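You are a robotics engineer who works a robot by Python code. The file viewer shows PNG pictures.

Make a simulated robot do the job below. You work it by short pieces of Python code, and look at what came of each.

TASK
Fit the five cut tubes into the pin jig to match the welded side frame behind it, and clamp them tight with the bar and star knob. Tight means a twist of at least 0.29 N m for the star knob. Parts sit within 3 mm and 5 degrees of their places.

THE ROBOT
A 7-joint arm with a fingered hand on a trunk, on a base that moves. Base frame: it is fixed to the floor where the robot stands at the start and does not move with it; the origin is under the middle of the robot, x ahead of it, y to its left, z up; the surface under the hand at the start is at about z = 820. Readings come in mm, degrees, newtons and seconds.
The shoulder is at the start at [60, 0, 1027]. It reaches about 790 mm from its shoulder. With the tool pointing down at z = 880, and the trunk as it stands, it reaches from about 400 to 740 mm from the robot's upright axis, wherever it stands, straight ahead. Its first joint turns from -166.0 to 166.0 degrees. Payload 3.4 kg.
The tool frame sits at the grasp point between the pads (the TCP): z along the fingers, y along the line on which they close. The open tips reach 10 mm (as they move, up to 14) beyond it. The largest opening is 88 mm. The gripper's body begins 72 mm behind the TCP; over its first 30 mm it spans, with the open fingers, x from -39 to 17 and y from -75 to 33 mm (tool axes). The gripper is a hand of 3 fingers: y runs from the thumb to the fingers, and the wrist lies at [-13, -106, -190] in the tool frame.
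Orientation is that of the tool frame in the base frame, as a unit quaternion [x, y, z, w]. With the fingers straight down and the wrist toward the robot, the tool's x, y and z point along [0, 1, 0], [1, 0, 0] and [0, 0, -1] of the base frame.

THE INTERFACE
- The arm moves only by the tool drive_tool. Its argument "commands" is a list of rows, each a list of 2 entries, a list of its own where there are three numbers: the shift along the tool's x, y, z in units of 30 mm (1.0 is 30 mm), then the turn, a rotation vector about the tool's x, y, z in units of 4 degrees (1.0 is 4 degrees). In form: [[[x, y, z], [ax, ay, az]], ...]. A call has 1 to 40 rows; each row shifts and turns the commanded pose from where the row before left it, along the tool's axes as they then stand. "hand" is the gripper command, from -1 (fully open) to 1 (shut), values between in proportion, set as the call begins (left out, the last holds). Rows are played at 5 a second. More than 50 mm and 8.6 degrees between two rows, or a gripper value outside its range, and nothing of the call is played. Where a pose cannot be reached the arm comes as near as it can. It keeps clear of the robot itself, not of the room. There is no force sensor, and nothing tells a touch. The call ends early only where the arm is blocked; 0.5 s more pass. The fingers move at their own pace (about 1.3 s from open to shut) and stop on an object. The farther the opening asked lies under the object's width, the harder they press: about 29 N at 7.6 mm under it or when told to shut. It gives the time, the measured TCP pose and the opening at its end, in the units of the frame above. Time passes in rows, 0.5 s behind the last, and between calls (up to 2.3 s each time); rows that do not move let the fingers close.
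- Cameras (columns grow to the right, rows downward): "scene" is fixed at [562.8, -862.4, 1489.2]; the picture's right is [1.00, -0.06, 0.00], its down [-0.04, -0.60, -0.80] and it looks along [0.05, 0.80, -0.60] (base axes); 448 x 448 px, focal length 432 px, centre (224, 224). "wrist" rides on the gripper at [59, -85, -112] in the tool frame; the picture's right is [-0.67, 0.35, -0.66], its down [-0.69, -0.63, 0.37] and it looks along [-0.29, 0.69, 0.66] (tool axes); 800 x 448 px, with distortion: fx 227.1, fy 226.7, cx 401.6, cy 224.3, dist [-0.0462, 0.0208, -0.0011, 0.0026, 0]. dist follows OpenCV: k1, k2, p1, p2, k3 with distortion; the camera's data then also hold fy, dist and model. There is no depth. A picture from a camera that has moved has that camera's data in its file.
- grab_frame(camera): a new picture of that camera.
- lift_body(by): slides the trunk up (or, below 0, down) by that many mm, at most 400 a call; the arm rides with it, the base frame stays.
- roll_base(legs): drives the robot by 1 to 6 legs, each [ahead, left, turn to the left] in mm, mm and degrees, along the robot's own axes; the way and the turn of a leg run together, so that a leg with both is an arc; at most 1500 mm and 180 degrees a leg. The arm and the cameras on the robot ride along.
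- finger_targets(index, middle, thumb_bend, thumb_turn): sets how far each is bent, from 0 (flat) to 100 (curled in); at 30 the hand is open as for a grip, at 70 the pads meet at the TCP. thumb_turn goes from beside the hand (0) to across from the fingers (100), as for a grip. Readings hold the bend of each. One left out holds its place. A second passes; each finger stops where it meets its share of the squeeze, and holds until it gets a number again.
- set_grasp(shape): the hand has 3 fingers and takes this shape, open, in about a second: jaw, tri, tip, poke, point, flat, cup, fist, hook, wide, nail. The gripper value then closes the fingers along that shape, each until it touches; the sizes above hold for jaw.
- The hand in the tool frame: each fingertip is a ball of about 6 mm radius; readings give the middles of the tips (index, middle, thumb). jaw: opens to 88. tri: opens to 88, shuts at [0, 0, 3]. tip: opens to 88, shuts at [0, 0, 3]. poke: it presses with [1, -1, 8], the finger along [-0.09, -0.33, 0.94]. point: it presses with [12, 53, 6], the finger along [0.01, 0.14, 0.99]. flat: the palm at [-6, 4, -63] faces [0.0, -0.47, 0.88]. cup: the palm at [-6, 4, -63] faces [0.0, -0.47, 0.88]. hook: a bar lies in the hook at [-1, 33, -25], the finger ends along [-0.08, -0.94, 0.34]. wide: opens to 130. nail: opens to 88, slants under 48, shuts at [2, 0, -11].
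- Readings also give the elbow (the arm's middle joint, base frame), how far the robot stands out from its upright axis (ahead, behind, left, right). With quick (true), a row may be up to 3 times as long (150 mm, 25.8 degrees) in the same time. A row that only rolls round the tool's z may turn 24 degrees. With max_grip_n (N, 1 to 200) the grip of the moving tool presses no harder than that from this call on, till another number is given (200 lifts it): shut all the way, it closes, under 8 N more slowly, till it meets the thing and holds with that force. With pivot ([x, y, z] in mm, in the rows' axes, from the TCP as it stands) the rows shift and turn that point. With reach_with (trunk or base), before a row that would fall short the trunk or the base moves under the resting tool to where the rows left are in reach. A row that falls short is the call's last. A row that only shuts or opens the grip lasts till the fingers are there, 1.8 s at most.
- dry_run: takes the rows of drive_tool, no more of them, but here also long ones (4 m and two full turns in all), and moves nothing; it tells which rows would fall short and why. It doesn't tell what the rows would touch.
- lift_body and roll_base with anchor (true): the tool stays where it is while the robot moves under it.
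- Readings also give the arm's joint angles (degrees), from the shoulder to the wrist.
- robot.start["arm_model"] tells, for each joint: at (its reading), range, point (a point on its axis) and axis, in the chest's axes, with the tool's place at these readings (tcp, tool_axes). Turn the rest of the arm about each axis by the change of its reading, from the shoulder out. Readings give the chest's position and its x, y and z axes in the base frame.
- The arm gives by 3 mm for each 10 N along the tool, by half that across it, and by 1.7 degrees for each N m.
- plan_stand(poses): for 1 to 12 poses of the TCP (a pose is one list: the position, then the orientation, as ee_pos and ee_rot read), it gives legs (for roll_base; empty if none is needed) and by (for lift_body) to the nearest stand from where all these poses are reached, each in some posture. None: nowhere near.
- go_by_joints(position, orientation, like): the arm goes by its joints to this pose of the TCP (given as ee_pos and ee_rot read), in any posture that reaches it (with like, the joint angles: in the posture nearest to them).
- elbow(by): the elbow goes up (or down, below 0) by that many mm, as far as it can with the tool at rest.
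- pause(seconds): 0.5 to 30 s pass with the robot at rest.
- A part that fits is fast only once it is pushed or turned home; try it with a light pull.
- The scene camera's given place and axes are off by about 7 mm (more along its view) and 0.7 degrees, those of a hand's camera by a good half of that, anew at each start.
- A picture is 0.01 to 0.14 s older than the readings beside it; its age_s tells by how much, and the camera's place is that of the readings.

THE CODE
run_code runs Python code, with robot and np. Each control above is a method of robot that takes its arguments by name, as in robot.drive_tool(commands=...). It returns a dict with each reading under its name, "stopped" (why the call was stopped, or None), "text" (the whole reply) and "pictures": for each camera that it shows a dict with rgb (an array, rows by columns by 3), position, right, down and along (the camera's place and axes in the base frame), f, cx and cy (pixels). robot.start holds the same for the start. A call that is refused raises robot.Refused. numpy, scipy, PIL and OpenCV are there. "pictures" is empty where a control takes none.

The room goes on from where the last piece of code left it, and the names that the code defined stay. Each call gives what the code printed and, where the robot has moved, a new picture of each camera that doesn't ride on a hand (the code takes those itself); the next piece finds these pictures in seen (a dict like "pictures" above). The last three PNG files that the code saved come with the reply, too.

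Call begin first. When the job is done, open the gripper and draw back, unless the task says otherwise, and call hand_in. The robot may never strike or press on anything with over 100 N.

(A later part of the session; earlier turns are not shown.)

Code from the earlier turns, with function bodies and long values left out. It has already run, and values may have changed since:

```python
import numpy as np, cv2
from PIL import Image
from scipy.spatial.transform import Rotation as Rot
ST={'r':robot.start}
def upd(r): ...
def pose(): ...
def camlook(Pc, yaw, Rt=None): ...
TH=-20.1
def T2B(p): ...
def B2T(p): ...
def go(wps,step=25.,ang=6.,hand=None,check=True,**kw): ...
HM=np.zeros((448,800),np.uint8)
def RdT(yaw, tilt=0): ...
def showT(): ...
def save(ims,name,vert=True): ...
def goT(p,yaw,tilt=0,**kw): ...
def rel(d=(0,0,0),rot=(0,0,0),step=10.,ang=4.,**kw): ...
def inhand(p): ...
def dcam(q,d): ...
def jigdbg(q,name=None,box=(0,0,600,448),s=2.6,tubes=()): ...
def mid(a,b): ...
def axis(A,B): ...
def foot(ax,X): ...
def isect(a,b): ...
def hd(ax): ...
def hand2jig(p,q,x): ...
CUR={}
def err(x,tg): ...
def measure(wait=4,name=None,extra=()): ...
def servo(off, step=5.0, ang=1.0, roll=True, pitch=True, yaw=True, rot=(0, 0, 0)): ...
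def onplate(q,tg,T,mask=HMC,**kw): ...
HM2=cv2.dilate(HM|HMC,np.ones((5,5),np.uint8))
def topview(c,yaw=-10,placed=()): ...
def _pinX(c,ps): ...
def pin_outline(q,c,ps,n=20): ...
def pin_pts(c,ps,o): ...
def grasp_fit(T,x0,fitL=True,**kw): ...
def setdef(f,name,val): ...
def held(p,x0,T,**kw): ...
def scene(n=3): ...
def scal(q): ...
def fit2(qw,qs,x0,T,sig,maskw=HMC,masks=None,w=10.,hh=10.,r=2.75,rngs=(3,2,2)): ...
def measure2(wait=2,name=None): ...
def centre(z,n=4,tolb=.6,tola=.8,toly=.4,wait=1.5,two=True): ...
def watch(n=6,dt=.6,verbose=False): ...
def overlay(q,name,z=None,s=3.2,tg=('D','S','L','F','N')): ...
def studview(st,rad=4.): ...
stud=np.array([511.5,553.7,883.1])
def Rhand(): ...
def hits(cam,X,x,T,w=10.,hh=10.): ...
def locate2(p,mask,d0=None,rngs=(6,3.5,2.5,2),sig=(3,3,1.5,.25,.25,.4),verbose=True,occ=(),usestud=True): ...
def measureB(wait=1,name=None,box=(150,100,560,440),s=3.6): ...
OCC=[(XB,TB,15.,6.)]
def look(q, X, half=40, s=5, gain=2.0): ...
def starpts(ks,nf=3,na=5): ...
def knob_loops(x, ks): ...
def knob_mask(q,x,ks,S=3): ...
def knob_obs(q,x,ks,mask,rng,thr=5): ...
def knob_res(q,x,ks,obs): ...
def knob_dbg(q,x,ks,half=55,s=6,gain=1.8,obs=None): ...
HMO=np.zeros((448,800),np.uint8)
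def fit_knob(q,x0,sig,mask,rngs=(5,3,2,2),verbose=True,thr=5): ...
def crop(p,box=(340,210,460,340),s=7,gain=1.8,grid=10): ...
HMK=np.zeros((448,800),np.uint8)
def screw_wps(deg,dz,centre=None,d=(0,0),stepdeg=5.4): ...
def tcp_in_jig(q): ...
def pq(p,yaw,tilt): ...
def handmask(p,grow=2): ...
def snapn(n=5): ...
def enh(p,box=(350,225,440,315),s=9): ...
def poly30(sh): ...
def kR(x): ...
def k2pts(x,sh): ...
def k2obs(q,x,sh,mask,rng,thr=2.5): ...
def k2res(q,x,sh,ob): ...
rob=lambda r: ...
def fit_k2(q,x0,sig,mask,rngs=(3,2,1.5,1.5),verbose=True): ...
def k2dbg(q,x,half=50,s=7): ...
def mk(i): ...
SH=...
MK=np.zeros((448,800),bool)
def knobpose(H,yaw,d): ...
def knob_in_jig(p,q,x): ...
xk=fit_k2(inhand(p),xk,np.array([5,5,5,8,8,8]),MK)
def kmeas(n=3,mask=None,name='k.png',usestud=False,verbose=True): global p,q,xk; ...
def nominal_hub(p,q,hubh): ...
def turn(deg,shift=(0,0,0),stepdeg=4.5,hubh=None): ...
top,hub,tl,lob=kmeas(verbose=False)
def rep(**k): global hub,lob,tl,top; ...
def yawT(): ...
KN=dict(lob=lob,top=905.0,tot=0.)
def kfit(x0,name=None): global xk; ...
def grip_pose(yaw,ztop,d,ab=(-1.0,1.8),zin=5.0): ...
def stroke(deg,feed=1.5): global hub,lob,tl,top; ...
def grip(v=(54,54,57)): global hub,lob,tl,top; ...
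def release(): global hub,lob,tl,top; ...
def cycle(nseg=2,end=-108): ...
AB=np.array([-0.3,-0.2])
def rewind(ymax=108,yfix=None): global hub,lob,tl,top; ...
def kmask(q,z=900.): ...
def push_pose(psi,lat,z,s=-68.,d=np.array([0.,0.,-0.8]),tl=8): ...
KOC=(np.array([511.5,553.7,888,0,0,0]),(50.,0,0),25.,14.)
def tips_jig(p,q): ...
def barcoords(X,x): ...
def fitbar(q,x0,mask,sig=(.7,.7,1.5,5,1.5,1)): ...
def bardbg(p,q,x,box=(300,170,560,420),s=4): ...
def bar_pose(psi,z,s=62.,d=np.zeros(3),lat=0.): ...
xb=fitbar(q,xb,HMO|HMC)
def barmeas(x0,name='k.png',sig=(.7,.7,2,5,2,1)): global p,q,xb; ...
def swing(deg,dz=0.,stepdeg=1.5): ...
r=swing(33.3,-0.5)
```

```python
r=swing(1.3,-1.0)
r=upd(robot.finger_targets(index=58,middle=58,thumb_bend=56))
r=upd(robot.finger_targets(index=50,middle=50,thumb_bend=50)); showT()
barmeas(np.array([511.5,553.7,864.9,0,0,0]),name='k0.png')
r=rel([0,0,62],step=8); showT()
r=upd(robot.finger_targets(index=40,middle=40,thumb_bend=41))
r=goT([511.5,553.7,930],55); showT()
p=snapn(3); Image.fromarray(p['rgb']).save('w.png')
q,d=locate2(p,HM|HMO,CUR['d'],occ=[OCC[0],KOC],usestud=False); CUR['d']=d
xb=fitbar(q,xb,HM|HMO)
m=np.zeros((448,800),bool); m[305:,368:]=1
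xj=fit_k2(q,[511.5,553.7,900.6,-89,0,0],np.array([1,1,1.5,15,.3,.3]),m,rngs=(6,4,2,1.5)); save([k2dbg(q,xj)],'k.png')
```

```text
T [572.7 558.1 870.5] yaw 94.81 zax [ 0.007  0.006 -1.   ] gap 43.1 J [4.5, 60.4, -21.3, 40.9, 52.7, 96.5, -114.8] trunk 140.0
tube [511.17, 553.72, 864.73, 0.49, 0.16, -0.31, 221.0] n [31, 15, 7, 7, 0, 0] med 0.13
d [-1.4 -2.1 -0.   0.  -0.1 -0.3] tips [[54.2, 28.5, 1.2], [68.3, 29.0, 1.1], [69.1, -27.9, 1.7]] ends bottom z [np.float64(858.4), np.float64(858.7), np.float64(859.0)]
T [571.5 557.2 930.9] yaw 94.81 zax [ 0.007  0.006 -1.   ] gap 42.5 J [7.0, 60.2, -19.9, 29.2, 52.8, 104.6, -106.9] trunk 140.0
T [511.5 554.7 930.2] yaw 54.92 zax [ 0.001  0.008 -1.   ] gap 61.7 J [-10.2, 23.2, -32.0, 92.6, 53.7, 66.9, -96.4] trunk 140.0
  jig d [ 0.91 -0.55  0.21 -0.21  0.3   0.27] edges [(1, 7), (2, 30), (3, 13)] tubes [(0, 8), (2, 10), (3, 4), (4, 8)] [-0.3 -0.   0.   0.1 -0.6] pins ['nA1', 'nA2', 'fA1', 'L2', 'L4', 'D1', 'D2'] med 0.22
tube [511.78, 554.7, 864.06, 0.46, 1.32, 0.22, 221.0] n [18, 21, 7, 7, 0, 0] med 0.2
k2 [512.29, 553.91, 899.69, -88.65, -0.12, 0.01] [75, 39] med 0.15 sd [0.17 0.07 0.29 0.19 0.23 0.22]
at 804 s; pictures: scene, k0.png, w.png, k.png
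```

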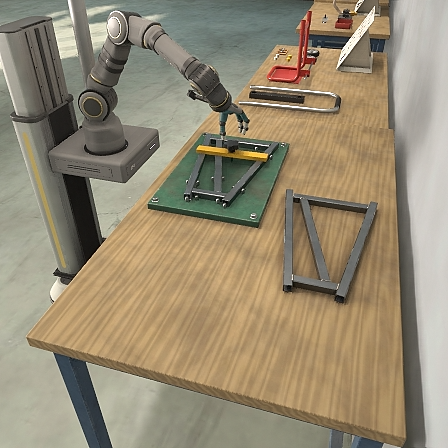

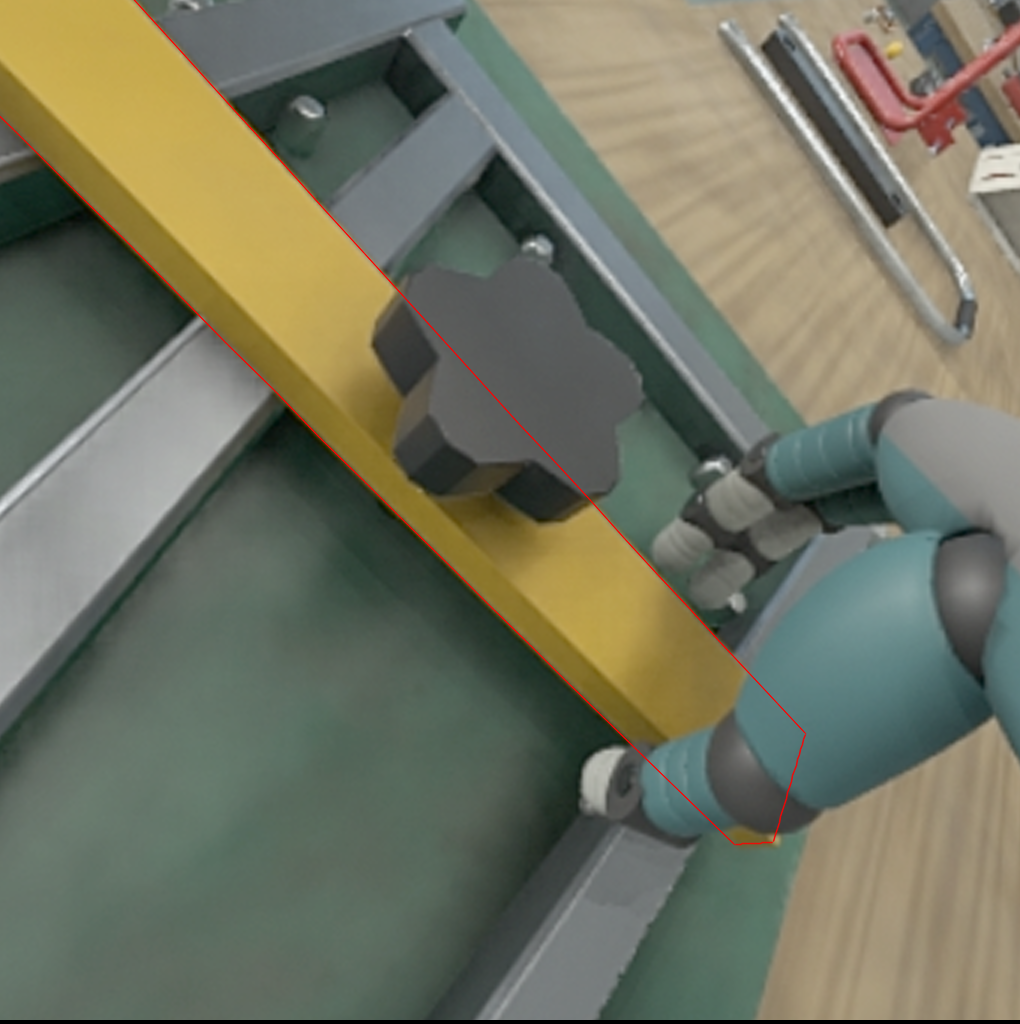

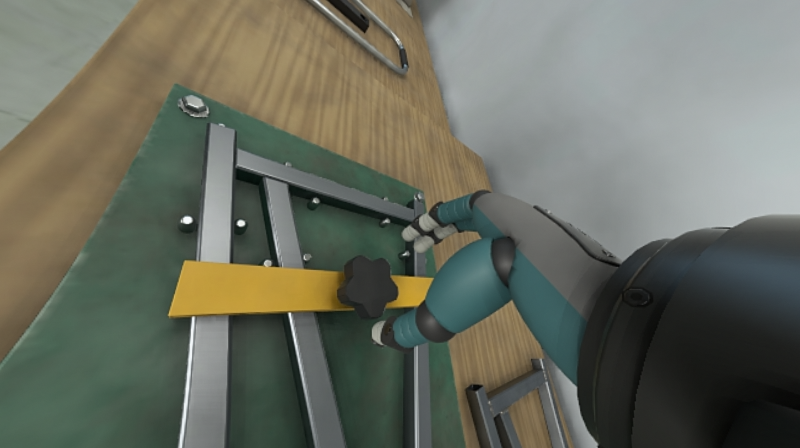

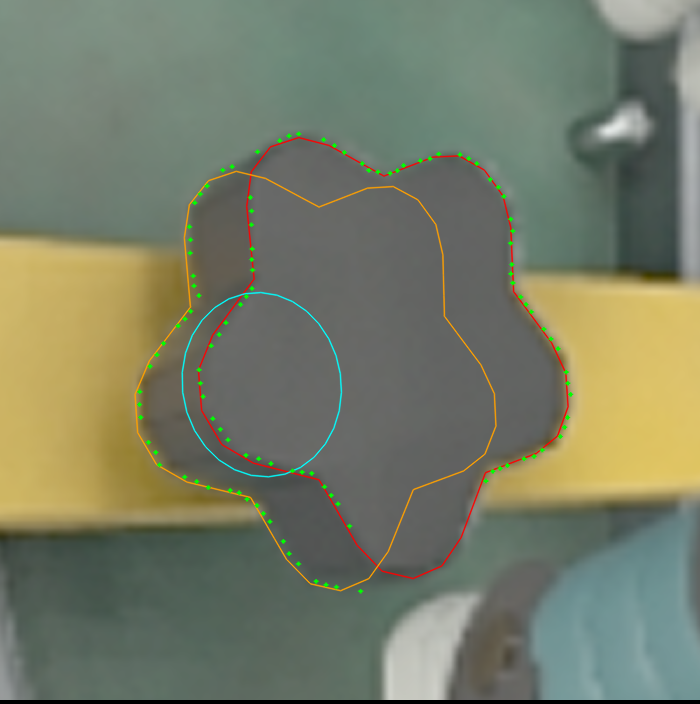

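```python
def kfit(x0,name=None):
    global xk,p,q
    x0=np.array(x0,float); p=snapn(3); q,d=locate2(p,HMK,CUR['d'],occ=OCC+[KOC],usestud=False,verbose=False)
    if np.abs(d[:3]).max()<4: CUR['d']=d
    xk=fit_k2(inhand(p),x0,np.array([1.5,1.5,1.5,8,1,1]),MK,rngs=(5,3,2,1.5),verbose=False)
    med=np.median(np.abs(k2res(inhand(p),xk,SH,ST['k2'])))*.35
    top,hub,tl,lob=knob_in_jig(p,q,xk); print('top',top.round(2),'lobe %.1f'%lob,'med %.2f'%med,[int(o[1].sum()) for o in ST['k2']])
    if np.linalg.norm(top-[511.5,553.7,899.8])>4.5 or med>.4:
        save([k2dbg(inhand(p),xk)],'bad.png'); raise RuntimeError('knob fit not trusted')
    return top,hub,tl,lob
def approach(y1):
    global top,hub,tl,lob
    y0=yawT(); n=max(1,int(np.ceil(abs(y1-y0)/7.5))); d=np.array([0,-.6,-.5])
    r=go([grip_pose(y0+(y1-y0)*k/n,KN['top'],d,ab=AB,zin=4.5) for k in range(1,n+1)],step=8,ang=8.4)
    if r is None: raise RuntimeError('no reach')
    lo=(KN['lob']-y1+36)%72-36; P,R=pose()
    x0=np.r_[B2T(RdT(90)@R.T@(T2B(np.r_[stud[:2],KN['top']]-d)-P)),90+lo,0,0]
    top,hub,tl,lob=kfit(x0); showT()
    e=xk[:3]-[*AB,4.5]
    if np.linalg.norm(e)>1.6:
        e=np.clip(e,-2.5,2.5); go([(P+R@RdT(90).T@T2B(e),R)],step=3,check=False); top,hub,tl,lob=kfit(xk-np.r_[e,0,0,0]); showT()
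    print('  in-hand',xk.round(1)); KN['lob']=lob
KN.update(lob=55.35,top=900.4,tot=0.)
approach(56.); save([k2dbg(inhand(p),xk)],'k.png')
```

```text
top [511.83 553.26 900.29] lobe 55.3 med 0.18 [59, 28]
T [511.9 552.8 894.6] yaw 56.00 zax [-0.003 -0.006 -1.   ] gap 61.7 J [-8.7, 26.3, -30.4, 94.6, 55.7, 64.3, -101.3] trunk 140.0
top [511.3  552.85 901.05] lobe 54.7 med 0.20 [55, 23]
T [511.4 555.  895.9] yaw 56.00 zax [-0.001 -0.006 -1.   ] gap 61.7 J [-9.1, 26.0, -30.3, 95.0, 55.6, 63.9, -101.1] trunk 140.0
  in-hand [ 0.5  0.1  5.4 88.7 -0.6 -0.4]
at 806 s; pictures: scene, k.png
```

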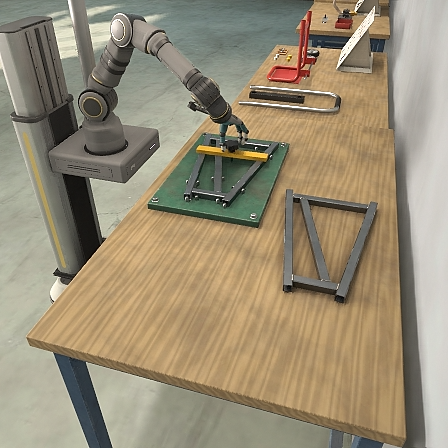

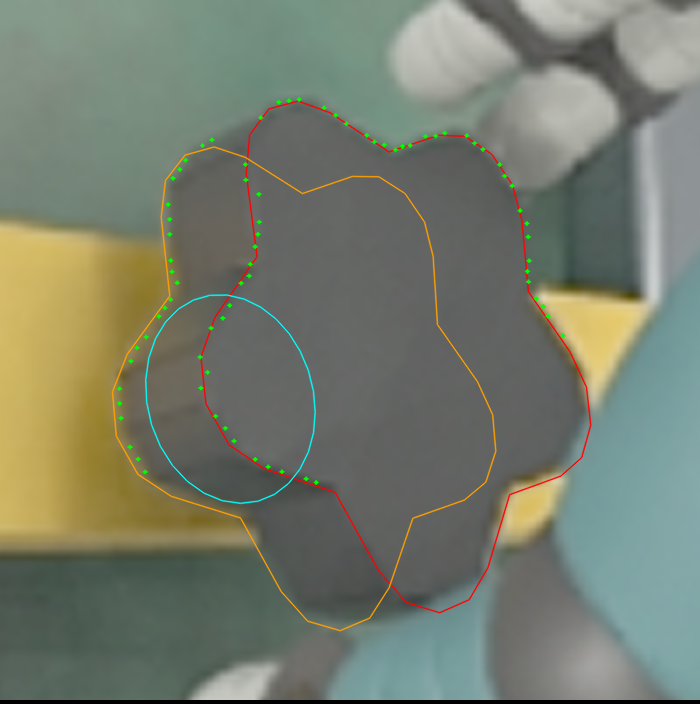

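```python
def strokes(tot,nseg,laglim=7):
    ims=[]
    for i in range(nseg):
        t0=KN['tot']; r=stroke(tot/nseg)
        if r is None: break
        ims.append(k2dbg(inhand(p),xk,50,4))
        if abs(KN['tot']-t0-tot/nseg)>laglim: print('LAG'); break
    else:
        save(ims,'k.png',False); return True
    if ims: save(ims,'k.png',False)
    return False
grip(); ok=strokes(-162,3)
if ok: z=release()
```

```text
T [512.6 554.2 895.1] yaw 56.00 zax [-0.003 -0.006 -1.   ] gap 36.8 J [-9.0, 26.2, -30.3, 94.7, 55.6, 64.0, -101.1] trunk 140.0
top [511.   553.01 900.76] lobe 49.3 med 0.23 [56, 28]
  in-hand [-1.2  0.5  5.6 83.3  0.2 -0.2] [[3.9, 26.2, 3.1], [-10.0, 22.8, 2.7], [-0.1, -26.4, 2.6]] [52.0, 54.0, 55.0, 100.0]
T [512.4 554.1 895.7] yaw 2.03 zax [-0.005 -0.004 -1.   ] gap 36.6 J [-37.4, 13.4, -47.0, 113.8, 37.3, 24.3, -38.3] trunk 140.0
top [511.22 554.18 900.69] lobe -8.3 med 0.16 [56, 28]
  in-hand [-1.2 -0.4  5.5 79.7 -0.2  0.7] [[3.6, 24.9, 3.4], [-11.2, 23.7, 2.7], [1.1, -26.9, 3.3]] [53.0, 55.0, 55.0, 100.0]
  lag -3.5 total -58
T [509.2 555.2 895.5] yaw -51.96 zax [-0.011  0.003 -1.   ] gap 38.0 J [-69.8, 45.4, -81.3, 105.9, 24.4, 41.6, 38.5] trunk 140.0
top [512.12 554.37 900.73] lobe -61.7 med 0.21 [57, 27]
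  in-hand [-0.7  0.6  5.8 80.1 -0.2  0.2] [[5.0, 27.2, 3.0], [-9.4, 26.2, 2.8], [0.0, -25.8, 3.4]] [51.0, 52.0, 56.0, 100.0]
  lag 0.6 total -111
T [511.  556.5 893.7] yaw -106.01 zax [-0.004  0.01  -1.   ] gap 37.5 J [-53.1, 66.7, -82.8, 76.2, 29.2, 85.9, 85.4] trunk 140.0
top [512.04 553.92 900.03] lobe -112.7 med 0.18 [60, 29]
  in-hand [-0.4  2.4  6.9 83.3  0.3 -0.6] [[6.8, 27.7, 2.4], [-9.4, 26.2, 2.8], [0.4, -24.8, -0.4]] [51.0, 52.0, 53.0, 100.0]
  lag 3.0 total -162
  release: yaw spring 0.00, z spring 0.5
top [512.33 554.12 900.25] lobe -113.2 med 0.22 [58, 28]
  on-axis top z 899.28
at 817 s; pictures: scene, k.png
```

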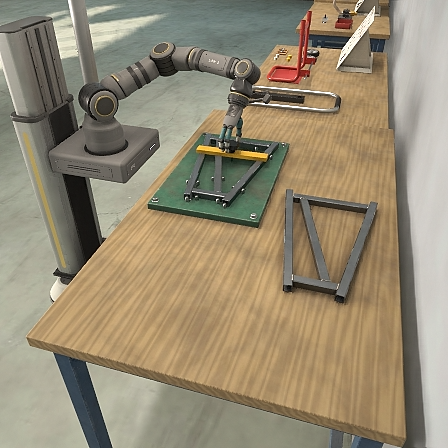

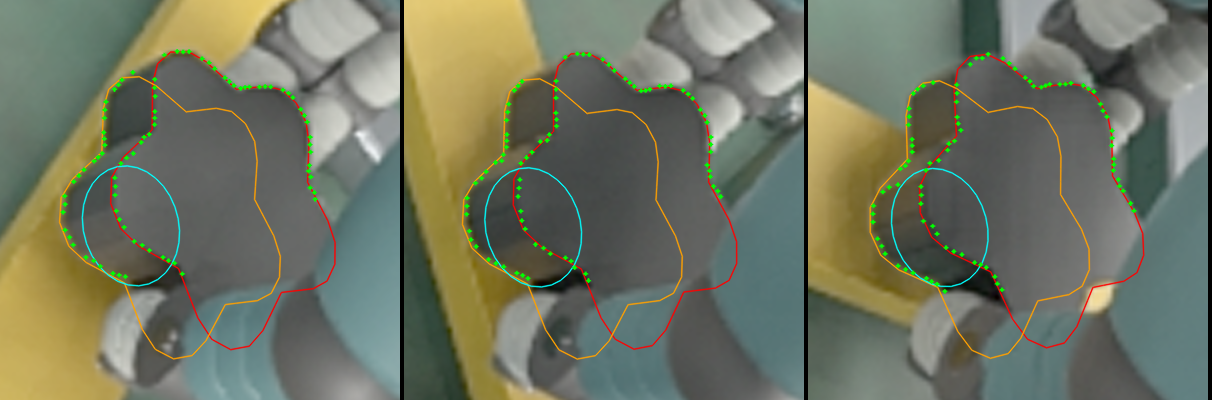

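```python
KN['top']=899.8
print(B2T(np.array(ST['r']['elbow'])).round()); r=upd(robot.elbow(by=90)); showT(); print(B2T(np.array(r['elbow'])).round())
approach(102.8)
grip(); ok=strokes(-208,4)
if ok: z=release()
```

```text
[ 232.  748. 1079.]
T [511.  556.3 895.5] yaw -106.01 zax [-0.     0.008 -1.   ] gap 60.8 J [-32.2, 39.5, -32.9, 76.1, -14.3, 82.3, 112.3] trunk 140.0
[ 226.  659. 1160.]
top [511.64 552.48 900.57] lobe 103.9 med 0.19 [60, 29]
T [512.4 552.1 894. ] yaw 102.99 zax [ 0.005  0.004 -1.   ] gap 60.8 J [22.3, 43.5, 14.6, 64.6, 23.6, 89.1, -117.8] trunk 140.0
top [511.99 552.44 900.66] lobe 103.5 med 0.18 [52, 22]
T [510.7 554.  896.9] yaw 102.88 zax [ 0.003  0.003 -1.   ] gap 60.8 J [22.2, 42.7, 14.7, 65.6, 23.8, 88.7, -117.6] trunk 140.0
  in-hand [ 0.4 -0.   5.  90.5 -1.4  0.6]
T [510.4 557.1 896.9] yaw 102.88 zax [ 0.003  0.003 -1.   ] gap 37.6 J [22.2, 42.7, 14.8, 65.7, 23.9, 88.8, -117.5] trunk 140.0
top [511.93 552.73 900.5 ] lobe 103.1 med 0.20 [49, 21]
  in-hand [ 0.9 -1.5  4.  90.  -1.4 -0.2] [[4.9, 22.9, 4.6], [-10.0, 22.8, 2.9], [0.7, -29.1, 3.7]] [54.0, 55.0, 50.0, 99.0]
T [511.5 557.6 896.3] yaw 50.87 zax [ 0.001  0.004 -1.   ] gap 37.6 J [23.8, 21.6, 10.5, 97.8, 39.4, 51.7, -88.7] trunk 140.0
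top [511.5  553.56 900.07] lobe 53.8 med 0.19 [46, 20]
  in-hand [ 1.6 -1.9  4.4 92.3 -1.3 -0.8] [[4.9, 22.9, 4.6], [-8.6, 22.7, 3.2], [0.0, -29.0, 3.0]] [54.0, 55.0, 50.0, 100.0]
  lag 2.6 total -211
T [511.8 555.7 895.8] yaw -1.25 zax [ 0.003  0.    -1.   ] gap 37.6 J [0.6, 8.6, -4.4, 114.8, 10.0, 19.7, -12.6] trunk 140.0
top [510.88 554.46 900.25] lobe 2.6 med 0.14 [48, 20]
  in-hand [ 1.6 -0.8  4.3 93.9 -1.7 -0.1] [[6.2, 24.4, 2.1], [-9.0, 24.8, 3.2], [0.0, -27.9, 2.9]] [53.0, 53.0, 51.0, 100.0]
  lag 0.9 total -262
T [512.7 556.1 896.9] yaw -53.22 zax [ 0.005 -0.009 -1.   ] gap 37.7 J [-31.5, 16.8, -25.5, 105.9, -36.6, 45.1, 83.8] trunk 140.0
top [512.11 554.67 899.99] lobe -51.3 med 0.15 [49, 21]
  in-hand [ 1.2 -0.3  3.2 91.8 -2.1 -1.1] [[5.2, 24.9, 3.3], [-10.0, 24.3, 4.7], [1.6, -26.2, 3.0]] [52.0, 53.0, 52.0, 99.0]
  lag -2.0 total -316
T [511.2 555.1 898.5] yaw -105.28 zax [-0.002 -0.006 -1.   ] gap 37.1 J [-29.7, 38.1, -28.4, 76.4, -18.1, 82.8, 113.7] trunk 140.0
top [512.44 554.06 899.24] lobe -101.8 med 0.28 [52, 21]
  in-hand [ 0.7  0.7  2.4 93.7 -1.8 -1.7] [[7.2, 26.0, 5.0], [-9.2, 24.6, 5.2], [1.6, -26.2, 3.0]] [51.0, 52.0, 52.0, 99.0]
  lag 1.6 total -367
  release: yaw spring 0.11, z spring -1.4
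top [512.18 554.06 899.29] lobe -100.6 med 0.20 [57, 23]
  on-axis top z 898.29
at 839 s; pictures: scene, k.png
```

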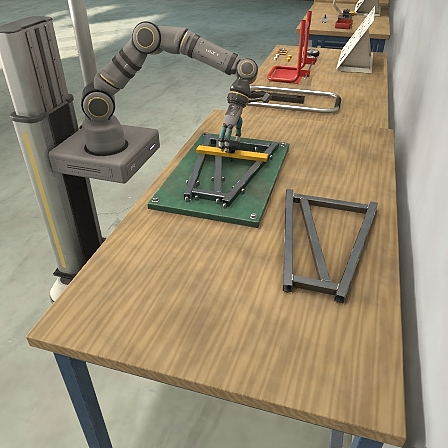

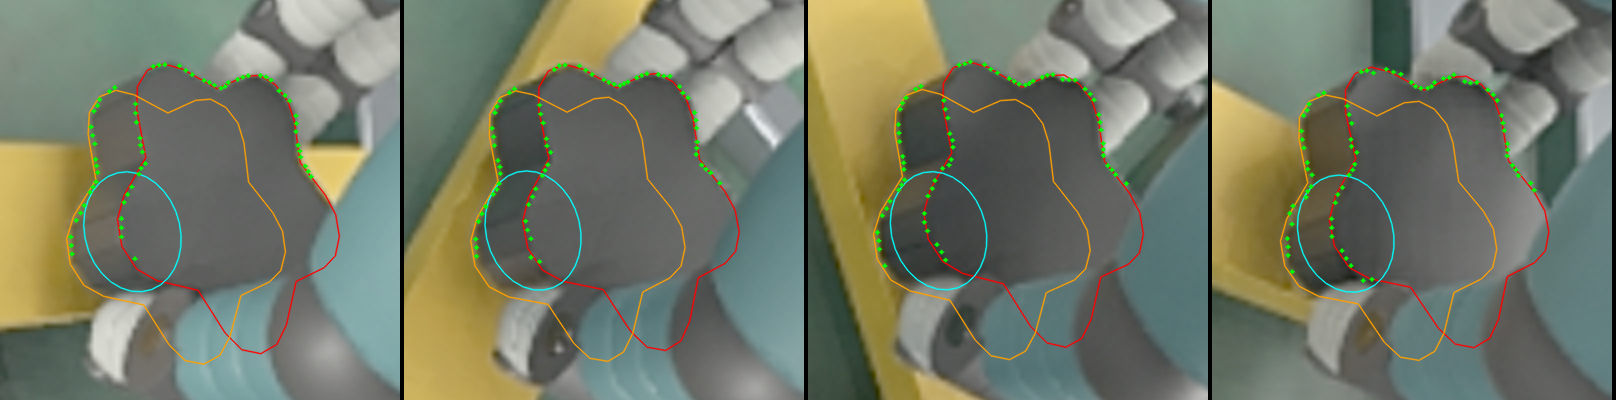

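```python
KN['top']=898.9
approach(106.)
grip(); ok=strokes(-210,6,laglim=6)
if ok: z=release()
```

```text
top [511.73 553.14 899.03] lobe 115.0 med 0.29 [53, 22]
T [510.  552.6 894.6] yaw 105.97 zax [ 0.004 -0.007 -1.   ] gap 60.6 J [23.5, 44.4, 18.1, 63.5, 20.2, 90.2, -118.2] trunk 140.0
top [512.02 552.98 899.42] lobe 114.8 med 0.21 [51, 20]
T [510.6 555.9 895.8] yaw 105.86 zax [ 0.002 -0.006 -1.   ] gap 60.6 J [23.3, 44.4, 18.2, 63.7, 20.2, 89.9, -117.9] trunk 140.0
  in-hand [-0.3 -0.9  5.2 98.8 -1.  -0.8]
T [512.1 557.9 895.1] yaw 105.97 zax [ 0.004 -0.011 -1.   ] gap 38.3 J [23.1, 44.2, 18.2, 63.9, 20.1, 89.8, -117.8] trunk 140.0
top [511.98 553.24 899.68] lobe 115.3 med 0.24 [50, 21]
  in-hand [-0.4 -2.   5.1 99.1 -1.1 -1. ] [[4.5, 24.9, 3.1], [-9.9, 22.7, 2.4], [-0.1, -30.0, 2.1]] [54.0, 56.0, 51.0, 100.0]
T [512.  558.8 896.2] yaw 71.31 zax [-0.012 -0.006 -1.   ] gap 38.2 J [26.7, 30.2, 15.5, 85.7, 31.8, 65.8, -98.9] trunk 140.0
top [512.41 553.68 898.4 ] lobe 86.2 med 0.24 [43, 22]
  in-hand [  0.7  -2.6   4.2 104.5   0.4  -1.1] [[4.4, 23.1, 2.3], [-8.7, 22.5, 2.2], [-2.4, -29.4, 3.1]] [55.0, 56.0, 48.0, 100.0]
  lag 5.9 total -396
T [512.8 557.1 895.6] yaw 36.61 zax [-0.007  0.004 -1.   ] gap 37.9 J [23.9, 17.5, 12.0, 103.8, 38.6, 41.2, -75.9] trunk 140.0
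top [512.64 554.66 897.49] lobe 57.2 med 0.24 [42, 19]
  in-hand [ 1.400e+00 -2.400e+00  4.500e+00  1.099e+02  1.000e-01 -6.000e-01] [[5.5, 22.3, 3.4], [-8.9, 23.2, 1.5], [-4.1, -29.9, 3.8]] [55.0, 55.0, 48.0, 100.0]
  lag 5.9 total -425
T [513.4 556.9 895.8] yaw 1.55 zax [-0.005  0.011 -1.   ] gap 37.4 J [5.9, 9.7, 0.2, 113.7, 15.0, 20.9, -20.0] trunk 140.0
top [510.69 554.31 899.5 ] lobe 33.7 med 0.32 [43, 21]
  in-hand [  2.3  -2.9   5.3 122.    0.4  -0. ] [[5.5, 22.3, 3.4], [-8.9, 23.2, 1.5], [-7.1, -29.4, 3.0]] [56.0, 55.0, 51.0, 100.0]
  lag 11.5 total -449
LAG
at 854 s; pictures: scene, k.png
```

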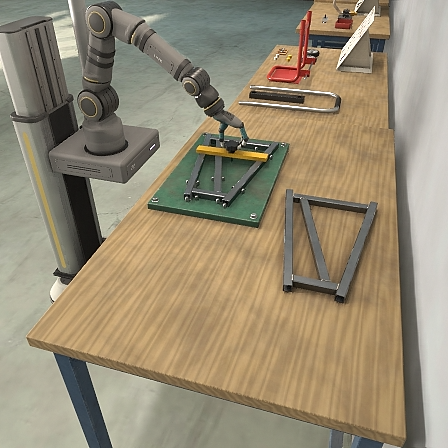

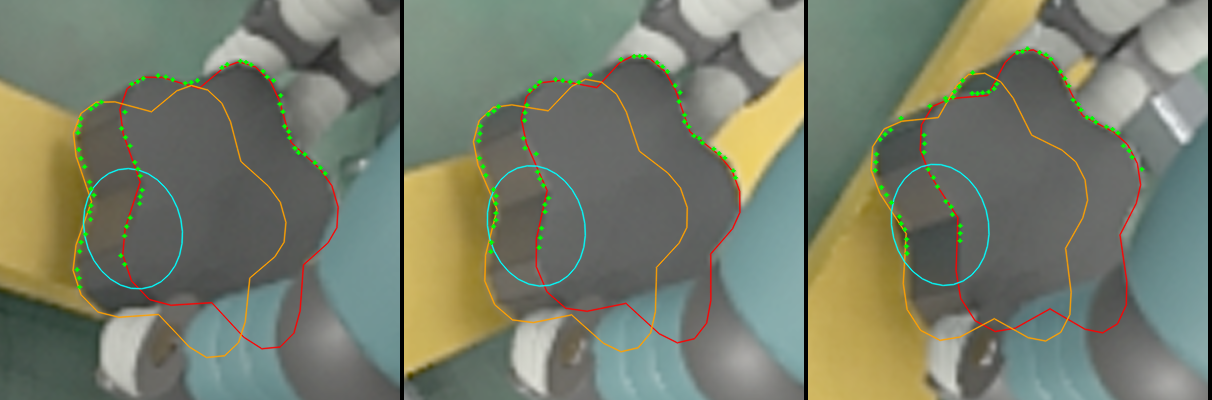

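```python
r=upd(robot.pause(seconds=0.5)); showT(); J0=np.array(r['joint angles']); print(r['ee_rot'])
y0=yawT(); R0=pose()[1]
r=upd(robot.finger_targets(index=41,middle=41,thumb_bend=42)); showT(); print(r['ee_rot'])
print('spring rotvec (deg, base)',np.degrees(Rot.from_matrix(pose()[1]@R0.T).as_rotvec()).round(2), np.array(r['joint angles'])-J0)
top,hub,tl,lob=kfit(xk+[-1,2,0,0,0,0]); KN['lob']=lob
xb=fitbar(q,np.array([511.5,553.7,864.9,0,0,0]),HM|HMO)
Image.fromarray(p['rgb']).save('w.png'); save([k2dbg(inhand(p),xk)],'k.png')
```

```text
T [513.4 556.9 895.8] yaw 1.46 zax [-0.005  0.013 -1.   ] gap 37.4 J [5.8, 9.6, 0.2, 113.7, 14.9, 20.9, -19.9] trunk 140.0
[0.812, 0.583, 0.004, -0.006]
T [512.7 555.1 896.5] yaw 0.98 zax [-0.005  0.011 -1.   ] gap 61.3 J [5.4, 9.5, -0.3, 113.8, 14.1, 20.9, -18.8] trunk 140.0
[0.815, 0.58, 0.003, -0.005]
spring rotvec (deg, base) [-0.16  0.03 -0.48] [-0.4 -0.1 -0.5  0.1 -0.8  0.   1.1]
top [511.08 554.22 899.17] lobe 34.4 med 0.22 [47, 23]
tube [511.54, 554.49, 865.37, 0.63, -0.06, 0.28, 221.0] n [6, 33, 0, 0, 4, 7] med 0.32
at 856 s; pictures: scene, w.png, k.png
```

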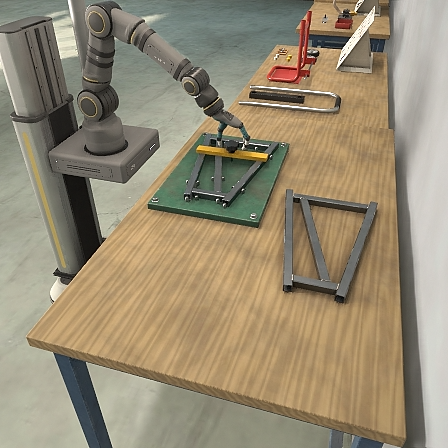

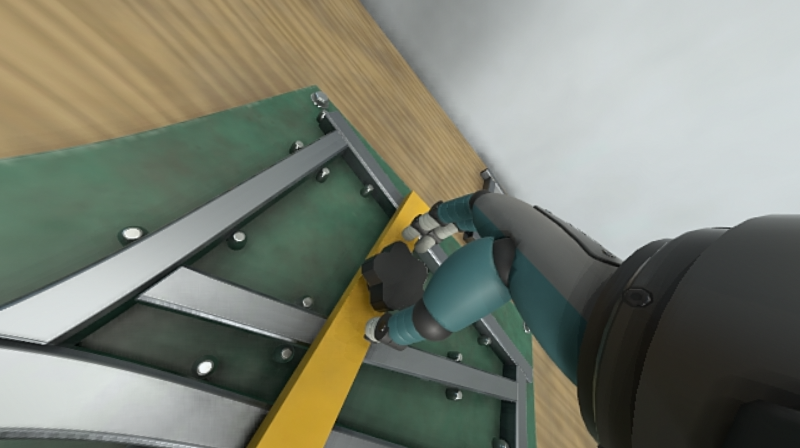

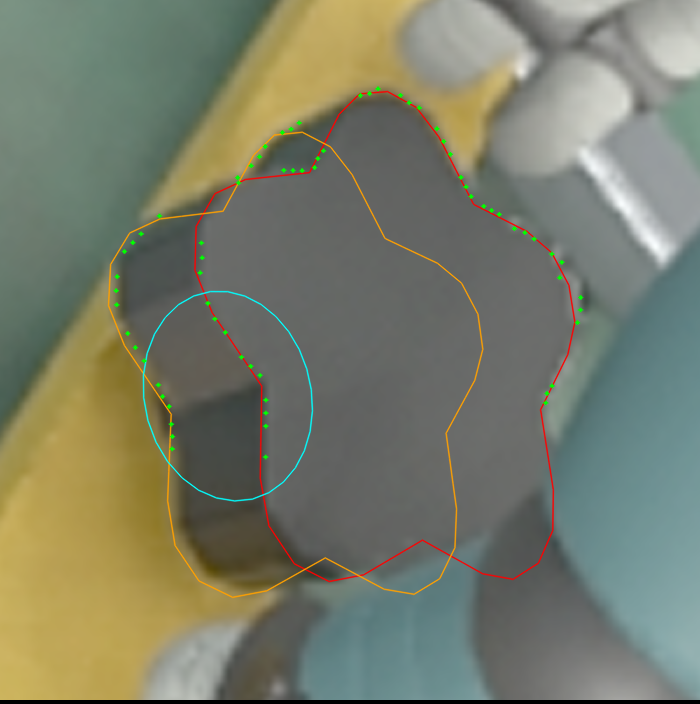

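```python
KN['top']=898.6
approach(KN['lob']+4)
y_free=yawT()
grip((56,56,58)); print('grip give %.2f'%(yawT()-y_free))
cmd=y_free; ims=[]
for i in range(3):
    r=stroke(-20); cmd-=20; g_=yawT()-cmd; print('>>> give %.2f deg = %.2f Nm'%(g_,g_/1.7)); ims.append(k2dbg(inhand(p),xk,50,4))
    if g_>1.0: break
save(ims,'k.png',False)
```

```text
top [512.08 554.17 898.33] lobe 33.9 med 0.13 [57, 27]
T [511.3 553.8 892.9] yaw 38.33 zax [ 0.003 -0.005 -1.   ] gap 61.3 J [25.3, 17.7, 13.0, 104.0, 38.8, 41.5, -78.7] trunk 140.0
top [512.06 554.27 898.25] lobe 33.8 med 0.12 [53, 22]
T [513.3 555.4 894.4] yaw 38.33 zax [ 0.003 -0.005 -1.   ] gap 61.1 J [24.9, 17.6, 13.0, 103.7, 38.5, 41.5, -77.9] trunk 140.0
  in-hand [ 0.3 -1.3  5.1 85.5 -1.   0.4]
T [514.5 557.8 894.7] yaw 38.40 zax [ 0.003 -0.005 -1.   ] gap 37.4 J [24.8, 17.6, 13.0, 103.5, 38.5, 41.5, -77.8] trunk 140.0
top [512.04 554.43 898.21] lobe 33.9 med 0.21 [51, 22]
  in-hand [ 0.6 -3.5  4.5 85.5 -0.7  0.2] [[4.6, 21.2, 3.7], [-9.2, 19.9, 3.5], [-0.3, -31.8, 2.4]] [56.0, 57.0, 48.0, 100.0]
grip give 0.07
T [512.6 554.3 893.6] yaw 18.80 zax [ 0.    -0.004 -1.   ] gap 39.2 J [18.8, 12.2, 9.3, 110.8, 34.0, 28.4, -56.0] trunk 140.0
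top [510.87 553.92 899.1 ] lobe 32.9 med 0.26 [46, 20]
  in-hand [ 1.00e-01 -6.00e-01  5.30e+00  1.04e+02 -6.00e-01  1.00e-01] [[3.8, 26.1, 4.2], [-10.5, 23.6, 4.8], [-0.8, -28.4, 2.7]] [52.0, 53.0, 52.0, 100.0]
  lag 19.1 total -449
>>> give 0.47 deg = 0.28 Nm
T [515.2 553.3 895.6] yaw -0.84 zax [ 0.002 -0.001 -1.   ] gap 38.3 J [3.2, 9.3, -1.9, 114.2, 9.4, 19.7, -12.7] trunk 140.0
top [515.86 555.   900.01] lobe 8.4 med 0.49 [43, 18]
Traceback (most recent call last):
  File "code169", line 7, in <module>
    r=stroke(-20); cmd-=20; g_=yawT()-cmd; print('>>> give %.2f deg = %.2f Nm'%(g_,g_/1.7)); ims.append(k2dbg(inhand(p),xk,50,4))
  File "code144", line 30, in stroke
    showT(); top,hub,tl,lob=kfit(xk); print('  in-hand',xk.round(1),r['fingertips'],r['bend'])
                            ~~~~^^^^
  File "code164", line 9, in kfit
    save([k2dbg(inhand(p),xk)],'bad.png'); raise RuntimeError('knob fit not trusted')
                                           ^^^^^^^^^^^^^^^^^^^^^^^^^^^^^^^^^^^^^^^^^^
RuntimeError: knob fit not trusted
at 863 s; pictures: scene, bad.png
```

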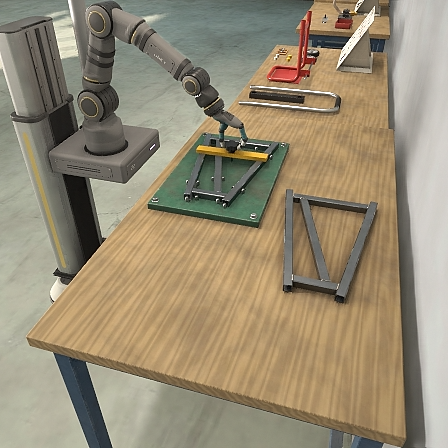

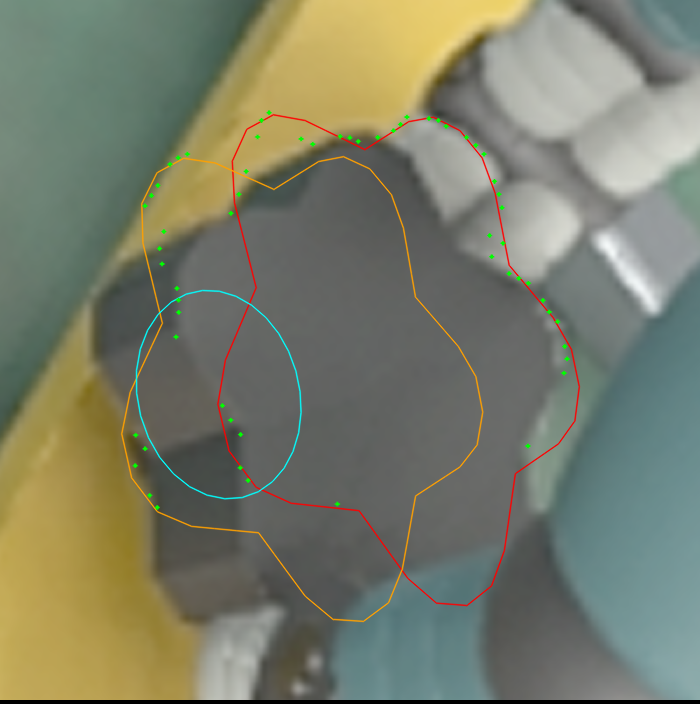

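```python
def kfit2(name=None,span=(-40,-30,-20,-10,0)):
    # knob is on the stud: fit in the jig frame from several start angles
    global p,q,xj
    p=snapn(3); q,d=locate2(p,HMK,CUR['d'],occ=OCC+[KOC],usestud=False,verbose=False)
    if np.abs(d[:3]).max()<4: CUR['d']=d
    best=None
    for o in span:
        x=fit_k2(q,[511.5,553.7,898.6,KN['lob']+o,0,0],np.array([.7,.7,.7,8,.3,.3]),MK,rngs=(4,2.5,1.5),verbose=False)
        rr=np.abs(k2res(q,x,SH,ST['k2']))*.35; sc=(rr<.35).sum()
        if best is None or sc>best[0]: best=(sc,x,np.median(rr),ST['k2'])
    xj=best[1]; ST['k2']=best[3]; print('knob in jig',xj[:4].round(2),'inliers',best[0],'med %.2f'%best[2])
    if name: save([k2dbg(q,xj)],name)
    return xj
showT(); R0=pose()[1]; J0=np.array(ST['r']['joint angles']); print(ST['r']['fingertips'],ST['r']['bend']); kfit2()
r=upd(robot.finger_targets(index=41,middle=41,thumb_bend=42)); showT()
print('spring rotvec (deg, base)',np.degrees(Rot.from_matrix(pose()[1]@R0.T).as_rotvec()).round(2), np.array(r['joint angles'])-J0)
kfit2('k.png')
```

```text
T [515.2 553.3 895.6] yaw -0.84 zax [ 0.002 -0.001 -1.   ] gap 38.3 J [3.2, 9.3, -1.9, 114.2, 9.4, 19.7, -12.7] trunk 140.0
[[3.2, 22.9, 3.6], [-7.5, 21.3, 2.6], [-4.7, -29.2, 3.0]] [54.0, 56.0, 51.0, 100.0]
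knob in jig [511.57 554.07 898.62  32.25] inliers 42 med 0.29
T [513.3 552.8 894.9] yaw -1.34 zax [ 0.003 -0.002 -1.   ] gap 60.5 J [2.6, 9.1, -2.4, 114.6, 8.4, 19.6, -11.1] trunk 140.0
spring rotvec (deg, base) [-0.09 -0.07 -0.51] [-0.6 -0.2 -0.5  0.4 -1.  -0.1  1.6]
knob in jig [511.47 554.28 898.81  32.35] inliers 41 med 0.28
at 864 s; pictures: scene, k.png
```

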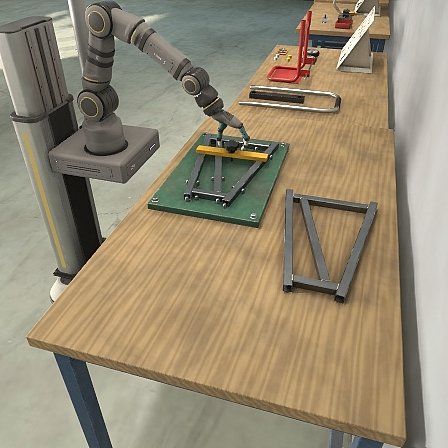

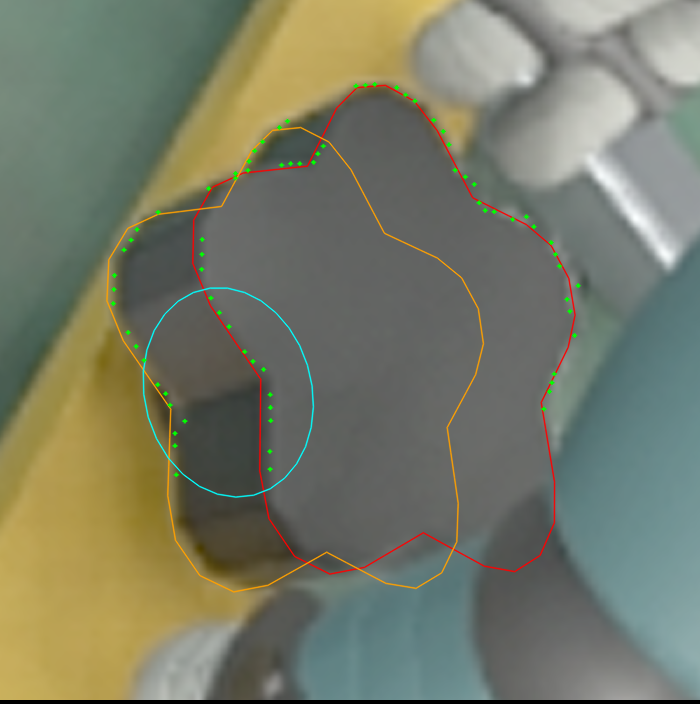

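```python
KN['lob']=32.3
approach(40.)
y_free=yawT(); P_free=pose()[0]; KN['ax']=xk[:2].copy()
upd(robot.finger_targets(index=48,middle=48,thumb_bend=49))
r=upd(robot.finger_targets(index=70,middle=70,thumb_bend=70)); r=upd(robot.pause(seconds=0.7)); showT(); print(r['fingertips'],r['bend'],'shift',(pose()[1].T@(pose()[0]-P_free)).round(1))
def twist(deg,stepdeg=3.):
    P,R=pose(); c=P+R@RdT(90).T@T2B(np.r_[KN['ax'],0]); n=int(np.ceil(abs(deg)/stepdeg-1e-6)); W=[]
    for k in range(1,n+1):
        Rz=Rot.from_euler('z',deg*k/n,degrees=True).as_matrix(); W.append((c+Rz@(P-c),Rz@R))
    r=go(W,step=10,ang=8); showT(); print('  ',r['fingertips'],r['bend']); return r
cmd=y_free; ims=[]
for i in range(2):
    r=twist(-15); cmd-=15; g_=yawT()-cmd; print('>>> give %.2f deg = %.2f Nm'%(g_,g_/1.7)); kfit2(span=(-20,-10,0)); KN['lob']=xj[3]; ims.append(k2dbg(q,xj,55,5))
save(ims,'k.png',False)
```

```text
top [511.79 553.96 898.64] lobe 32.7 med 0.16 [54, 24]
T [510.8 555.9 895.3] yaw 39.89 zax [-0.003  0.003 -1.   ] gap 60.5 J [25.3, 18.0, 13.0, 103.1, 38.7, 43.2, -79.1] trunk 140.0
top [511.47 553.74 899.26] lobe 32.5 med 0.17 [55, 25]
T [513.6 556.1 894.5] yaw 39.73 zax [-0.005  0.003 -1.   ] gap 60.5 J [25.3, 18.5, 13.0, 102.7, 38.7, 43.2, -79.1] trunk 140.0
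  in-hand [-0.2 -0.9  5.6 82.8 -1.2  0.2]
T [512.9 553.2 897.2] yaw 39.48 zax [ 0.001  0.004 -1.   ] gap 36.7 J [25.5, 18.2, 12.9, 102.7, 38.8, 43.4, -79.2] trunk 140.0
[[10.1, 26.7, 7.2], [-11.1, 22.5, 9.2], [-0.3, -24.8, 4.5]] [48.0, 50.0, 35.0, 100.0] shift [-1.8 -2.3 -2.7]
T [509.9 554.9 896.8] yaw 25.53 zax [ 0.006  0.009 -1.   ] gap 37.1 J [21.9, 13.5, 11.0, 108.9, 37.9, 33.2, -65.7] trunk 140.0
   [[9.6, 23.9, 7.0], [-10.4, 24.2, 9.1], [-6.9, -25.2, 4.9]] [49.0, 49.0, 35.0, 100.0]
>>> give 0.80 deg = 0.47 Nm
knob in jig [511.5  553.73 898.17  31.82] inliers 57 med 0.19
T [511.  557.  896.6] yaw 10.61 zax [ 0.001  0.002 -1.   ] gap 37.1 J [13.7, 10.1, 6.0, 113.1, 27.0, 23.8, -41.1] trunk 140.0
   [[9.6, 23.9, 7.0], [-8.7, 26.2, 8.7], [-10.5, -24.0, 3.8]] [50.0, 48.0, 35.0, 100.0]
>>> give 0.88 deg = 0.51 Nm
knob in jig [511.25 553.7  898.47  23.32] inliers 42 med 0.23
at 872 s; pictures: scene, k.png
```

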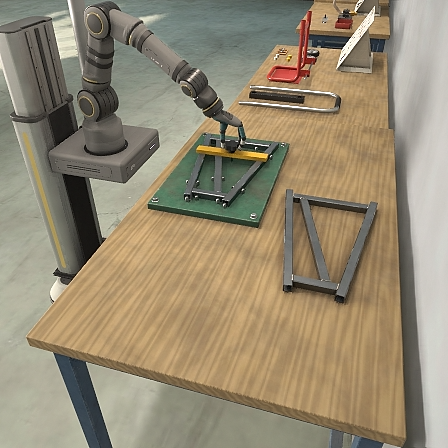

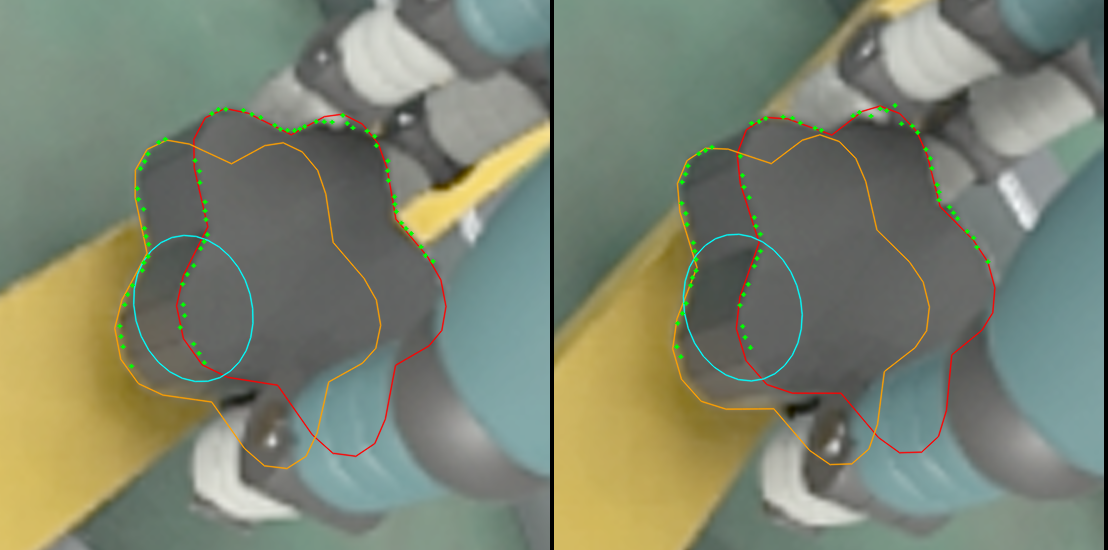

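```python
ims=[]
r=twist(-15); cmd-=15; g_=yawT()-cmd; print('>>> give %.2f deg = %.2f Nm'%(g_,g_/1.7)); kfit2(span=(-20,-10,0)); KN['lob']=xj[3]; ims.append(k2dbg(q,xj,55,5))
R0=pose()[1]; P0_=pose()[0]
r=upd(robot.finger_targets(index=41,middle=41,thumb_bend=42)); r=upd(robot.pause(seconds=0.6)); showT()
print('spring rotvec (deg, base)',np.degrees(Rot.from_matrix(pose()[1]@R0.T).as_rotvec()).round(2),(pose()[0]-P0_).round(1))
kfit2(span=(-10,0,10)); KN['lob']=xj[3]; ims.append(k2dbg(q,xj,55,5))
xb=fitbar(q,np.array([511.5,553.7,864.9,0,0,0]),HM|HMO)
save(ims,'k.png',False)
```

```text
T [511.3 557.7 896.3] yaw -4.14 zax [ 0.006 -0.002 -1.   ] gap 37.4 J [-0.7, 8.5, -4.7, 115.3, 3.4, 19.0, -3.2] trunk 140.0
   [[10.5, 22.3, 6.6], [-8.7, 26.2, 8.7], [-12.8, -23.8, 4.2]] [50.0, 48.0, 35.0, 100.0]
>>> give 1.13 deg = 0.66 Nm
knob in jig [511.37 554.05 898.32  11.72] inliers 44 med 0.25
T [511.3 553.5 894.6] yaw -5.22 zax [-0.002 -0.003 -1.   ] gap 57.3 J [-1.7, 9.0, -5.8, 114.9, 1.2, 19.3, -0.3] trunk 140.0
spring rotvec (deg, base) [ 0.1   0.47 -1.08] [-1.4 -3.9 -1.7]
knob in jig [511.57 554.12 898.35  12.58] inliers 48 med 0.20
tube [511.56, 554.58, 865.23, 0.73, 0.13, 0.05, 221.0] n [6, 34, 0, 0, 7, 7] med 0.23
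at 875 s; pictures: scene, k.png
```

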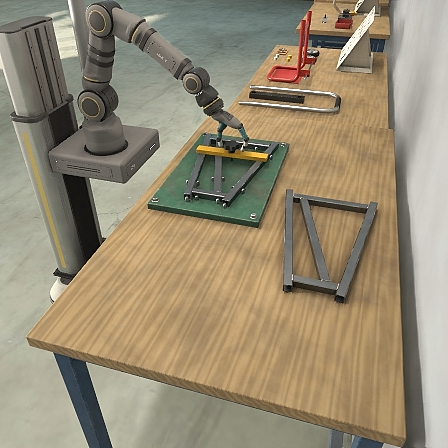

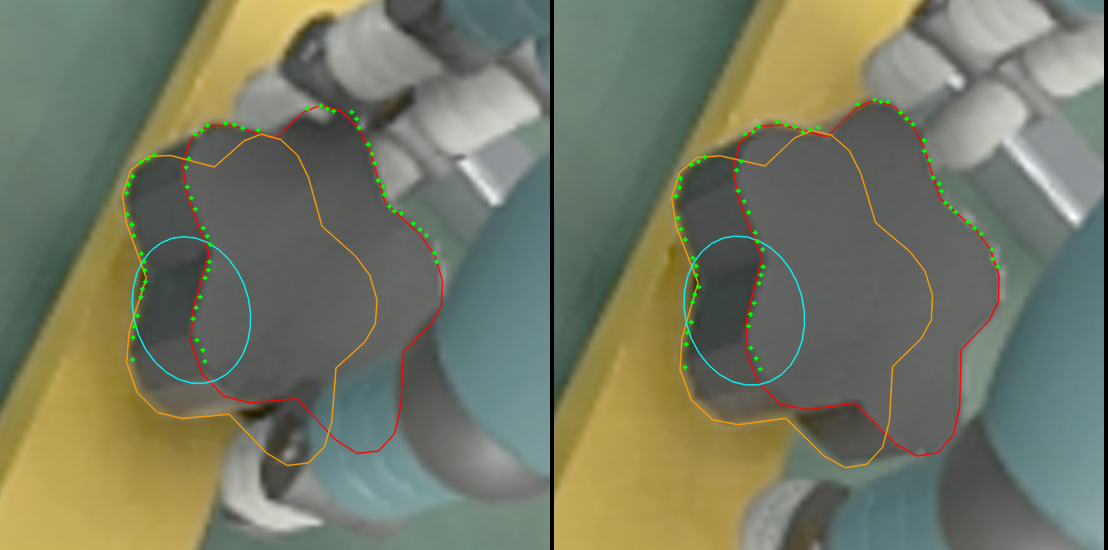

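```python
r=upd(robot.finger_targets(index=33,middle=33,thumb_bend=34))
r=rel([0,0,55],step=8); showT()
Pt,Rt=camlook(T2B([500,500,1130]),TH-60)
r=go([(Pt,Rt)],ang=7); showT()
p=snapn(4); Image.fromarray(p['rgb']).save('w.png')
q,d=locate2(p,HM2,CUR['d'],occ=OCC+[KOC],usestud=False); q1=q
overlay(q,'o1.png')
xb=fitbar(q,np.array([511.5,553.7,864.9,0,0,0]),HM2)
xj=fit_k2(q,[511.5,553.7,898.5,12.5,0,0],np.array([1,1,1,8,.3,.3]),HM2,rngs=(3,2,1.5))
Pt,Rt=camlook(T2B([470,440,1130]),TH+20)
r=go([(Pt,Rt)],ang=7); showT()
p=snapn(4)
q,d=locate2(p,HM2,CUR['d'],occ=OCC+[KOC],usestud=False)
overlay(q,'o2.png')
```

```text
T [513.  553.7 951. ] yaw -5.22 zax [-0.002 -0.003 -1.   ] gap 77.5 J [-2.0, 4.2, -6.1, 109.6, 0.2, 29.4, 0.4] trunk 140.0
T [477.7 513.6 979.8] yaw -50.23 zax [-0.103  0.748 -0.656] gap 77.5 J [9.1, 15.6, -14.3, 89.1, 23.6, 72.9, 35.7] trunk 140.0
  jig d [-0.57  0.14  0.34 -0.14 -0.04 -0.04] edges [(0, 26), (1, 30), (2, 30), (3, 5)] tubes [(0, 3), (1, 3), (2, 9), (3, 18), (4, 3)] [ 0.1  0.1 -0.3 -0.5  0.1] pins ['nA2', 'fA1', 'fA2', 'fB1', 'fB2', 'L2', 'L4', 'D1'] med 0.21
Traceback (most recent call last):
  File "code173", line 8, in <module>
    xb=fitbar(q,np.array([511.5,553.7,864.9,0,0,0]),HM2)
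  File "code154", line 8, in fitbar
    return fit_tube(q,x0,TB,np.array(sig),mask=mask|kmask(q),**KB)
  File "code19", line 60, in fit_tube
    x=least_squares(lambda x:np.r_[res(x),(x-np.r_[x0,T[0]])/sig],x,loss='soft_l1',x_scale=1.).x if rng==rngs[0] else x
      ~~~~~~~~~~~~~^^^^^^^^^^^^^^^^^^^^^^^^^^^^^^^^^^^^^^^^^^^^^^^^^^^^^^^^^^^^^^^^^^^^^^^^^^^
ValueError: could not broadcast input array from shape (46,) into shape (60,)
at 881 s; pictures: scene, w.png, o1.png
```

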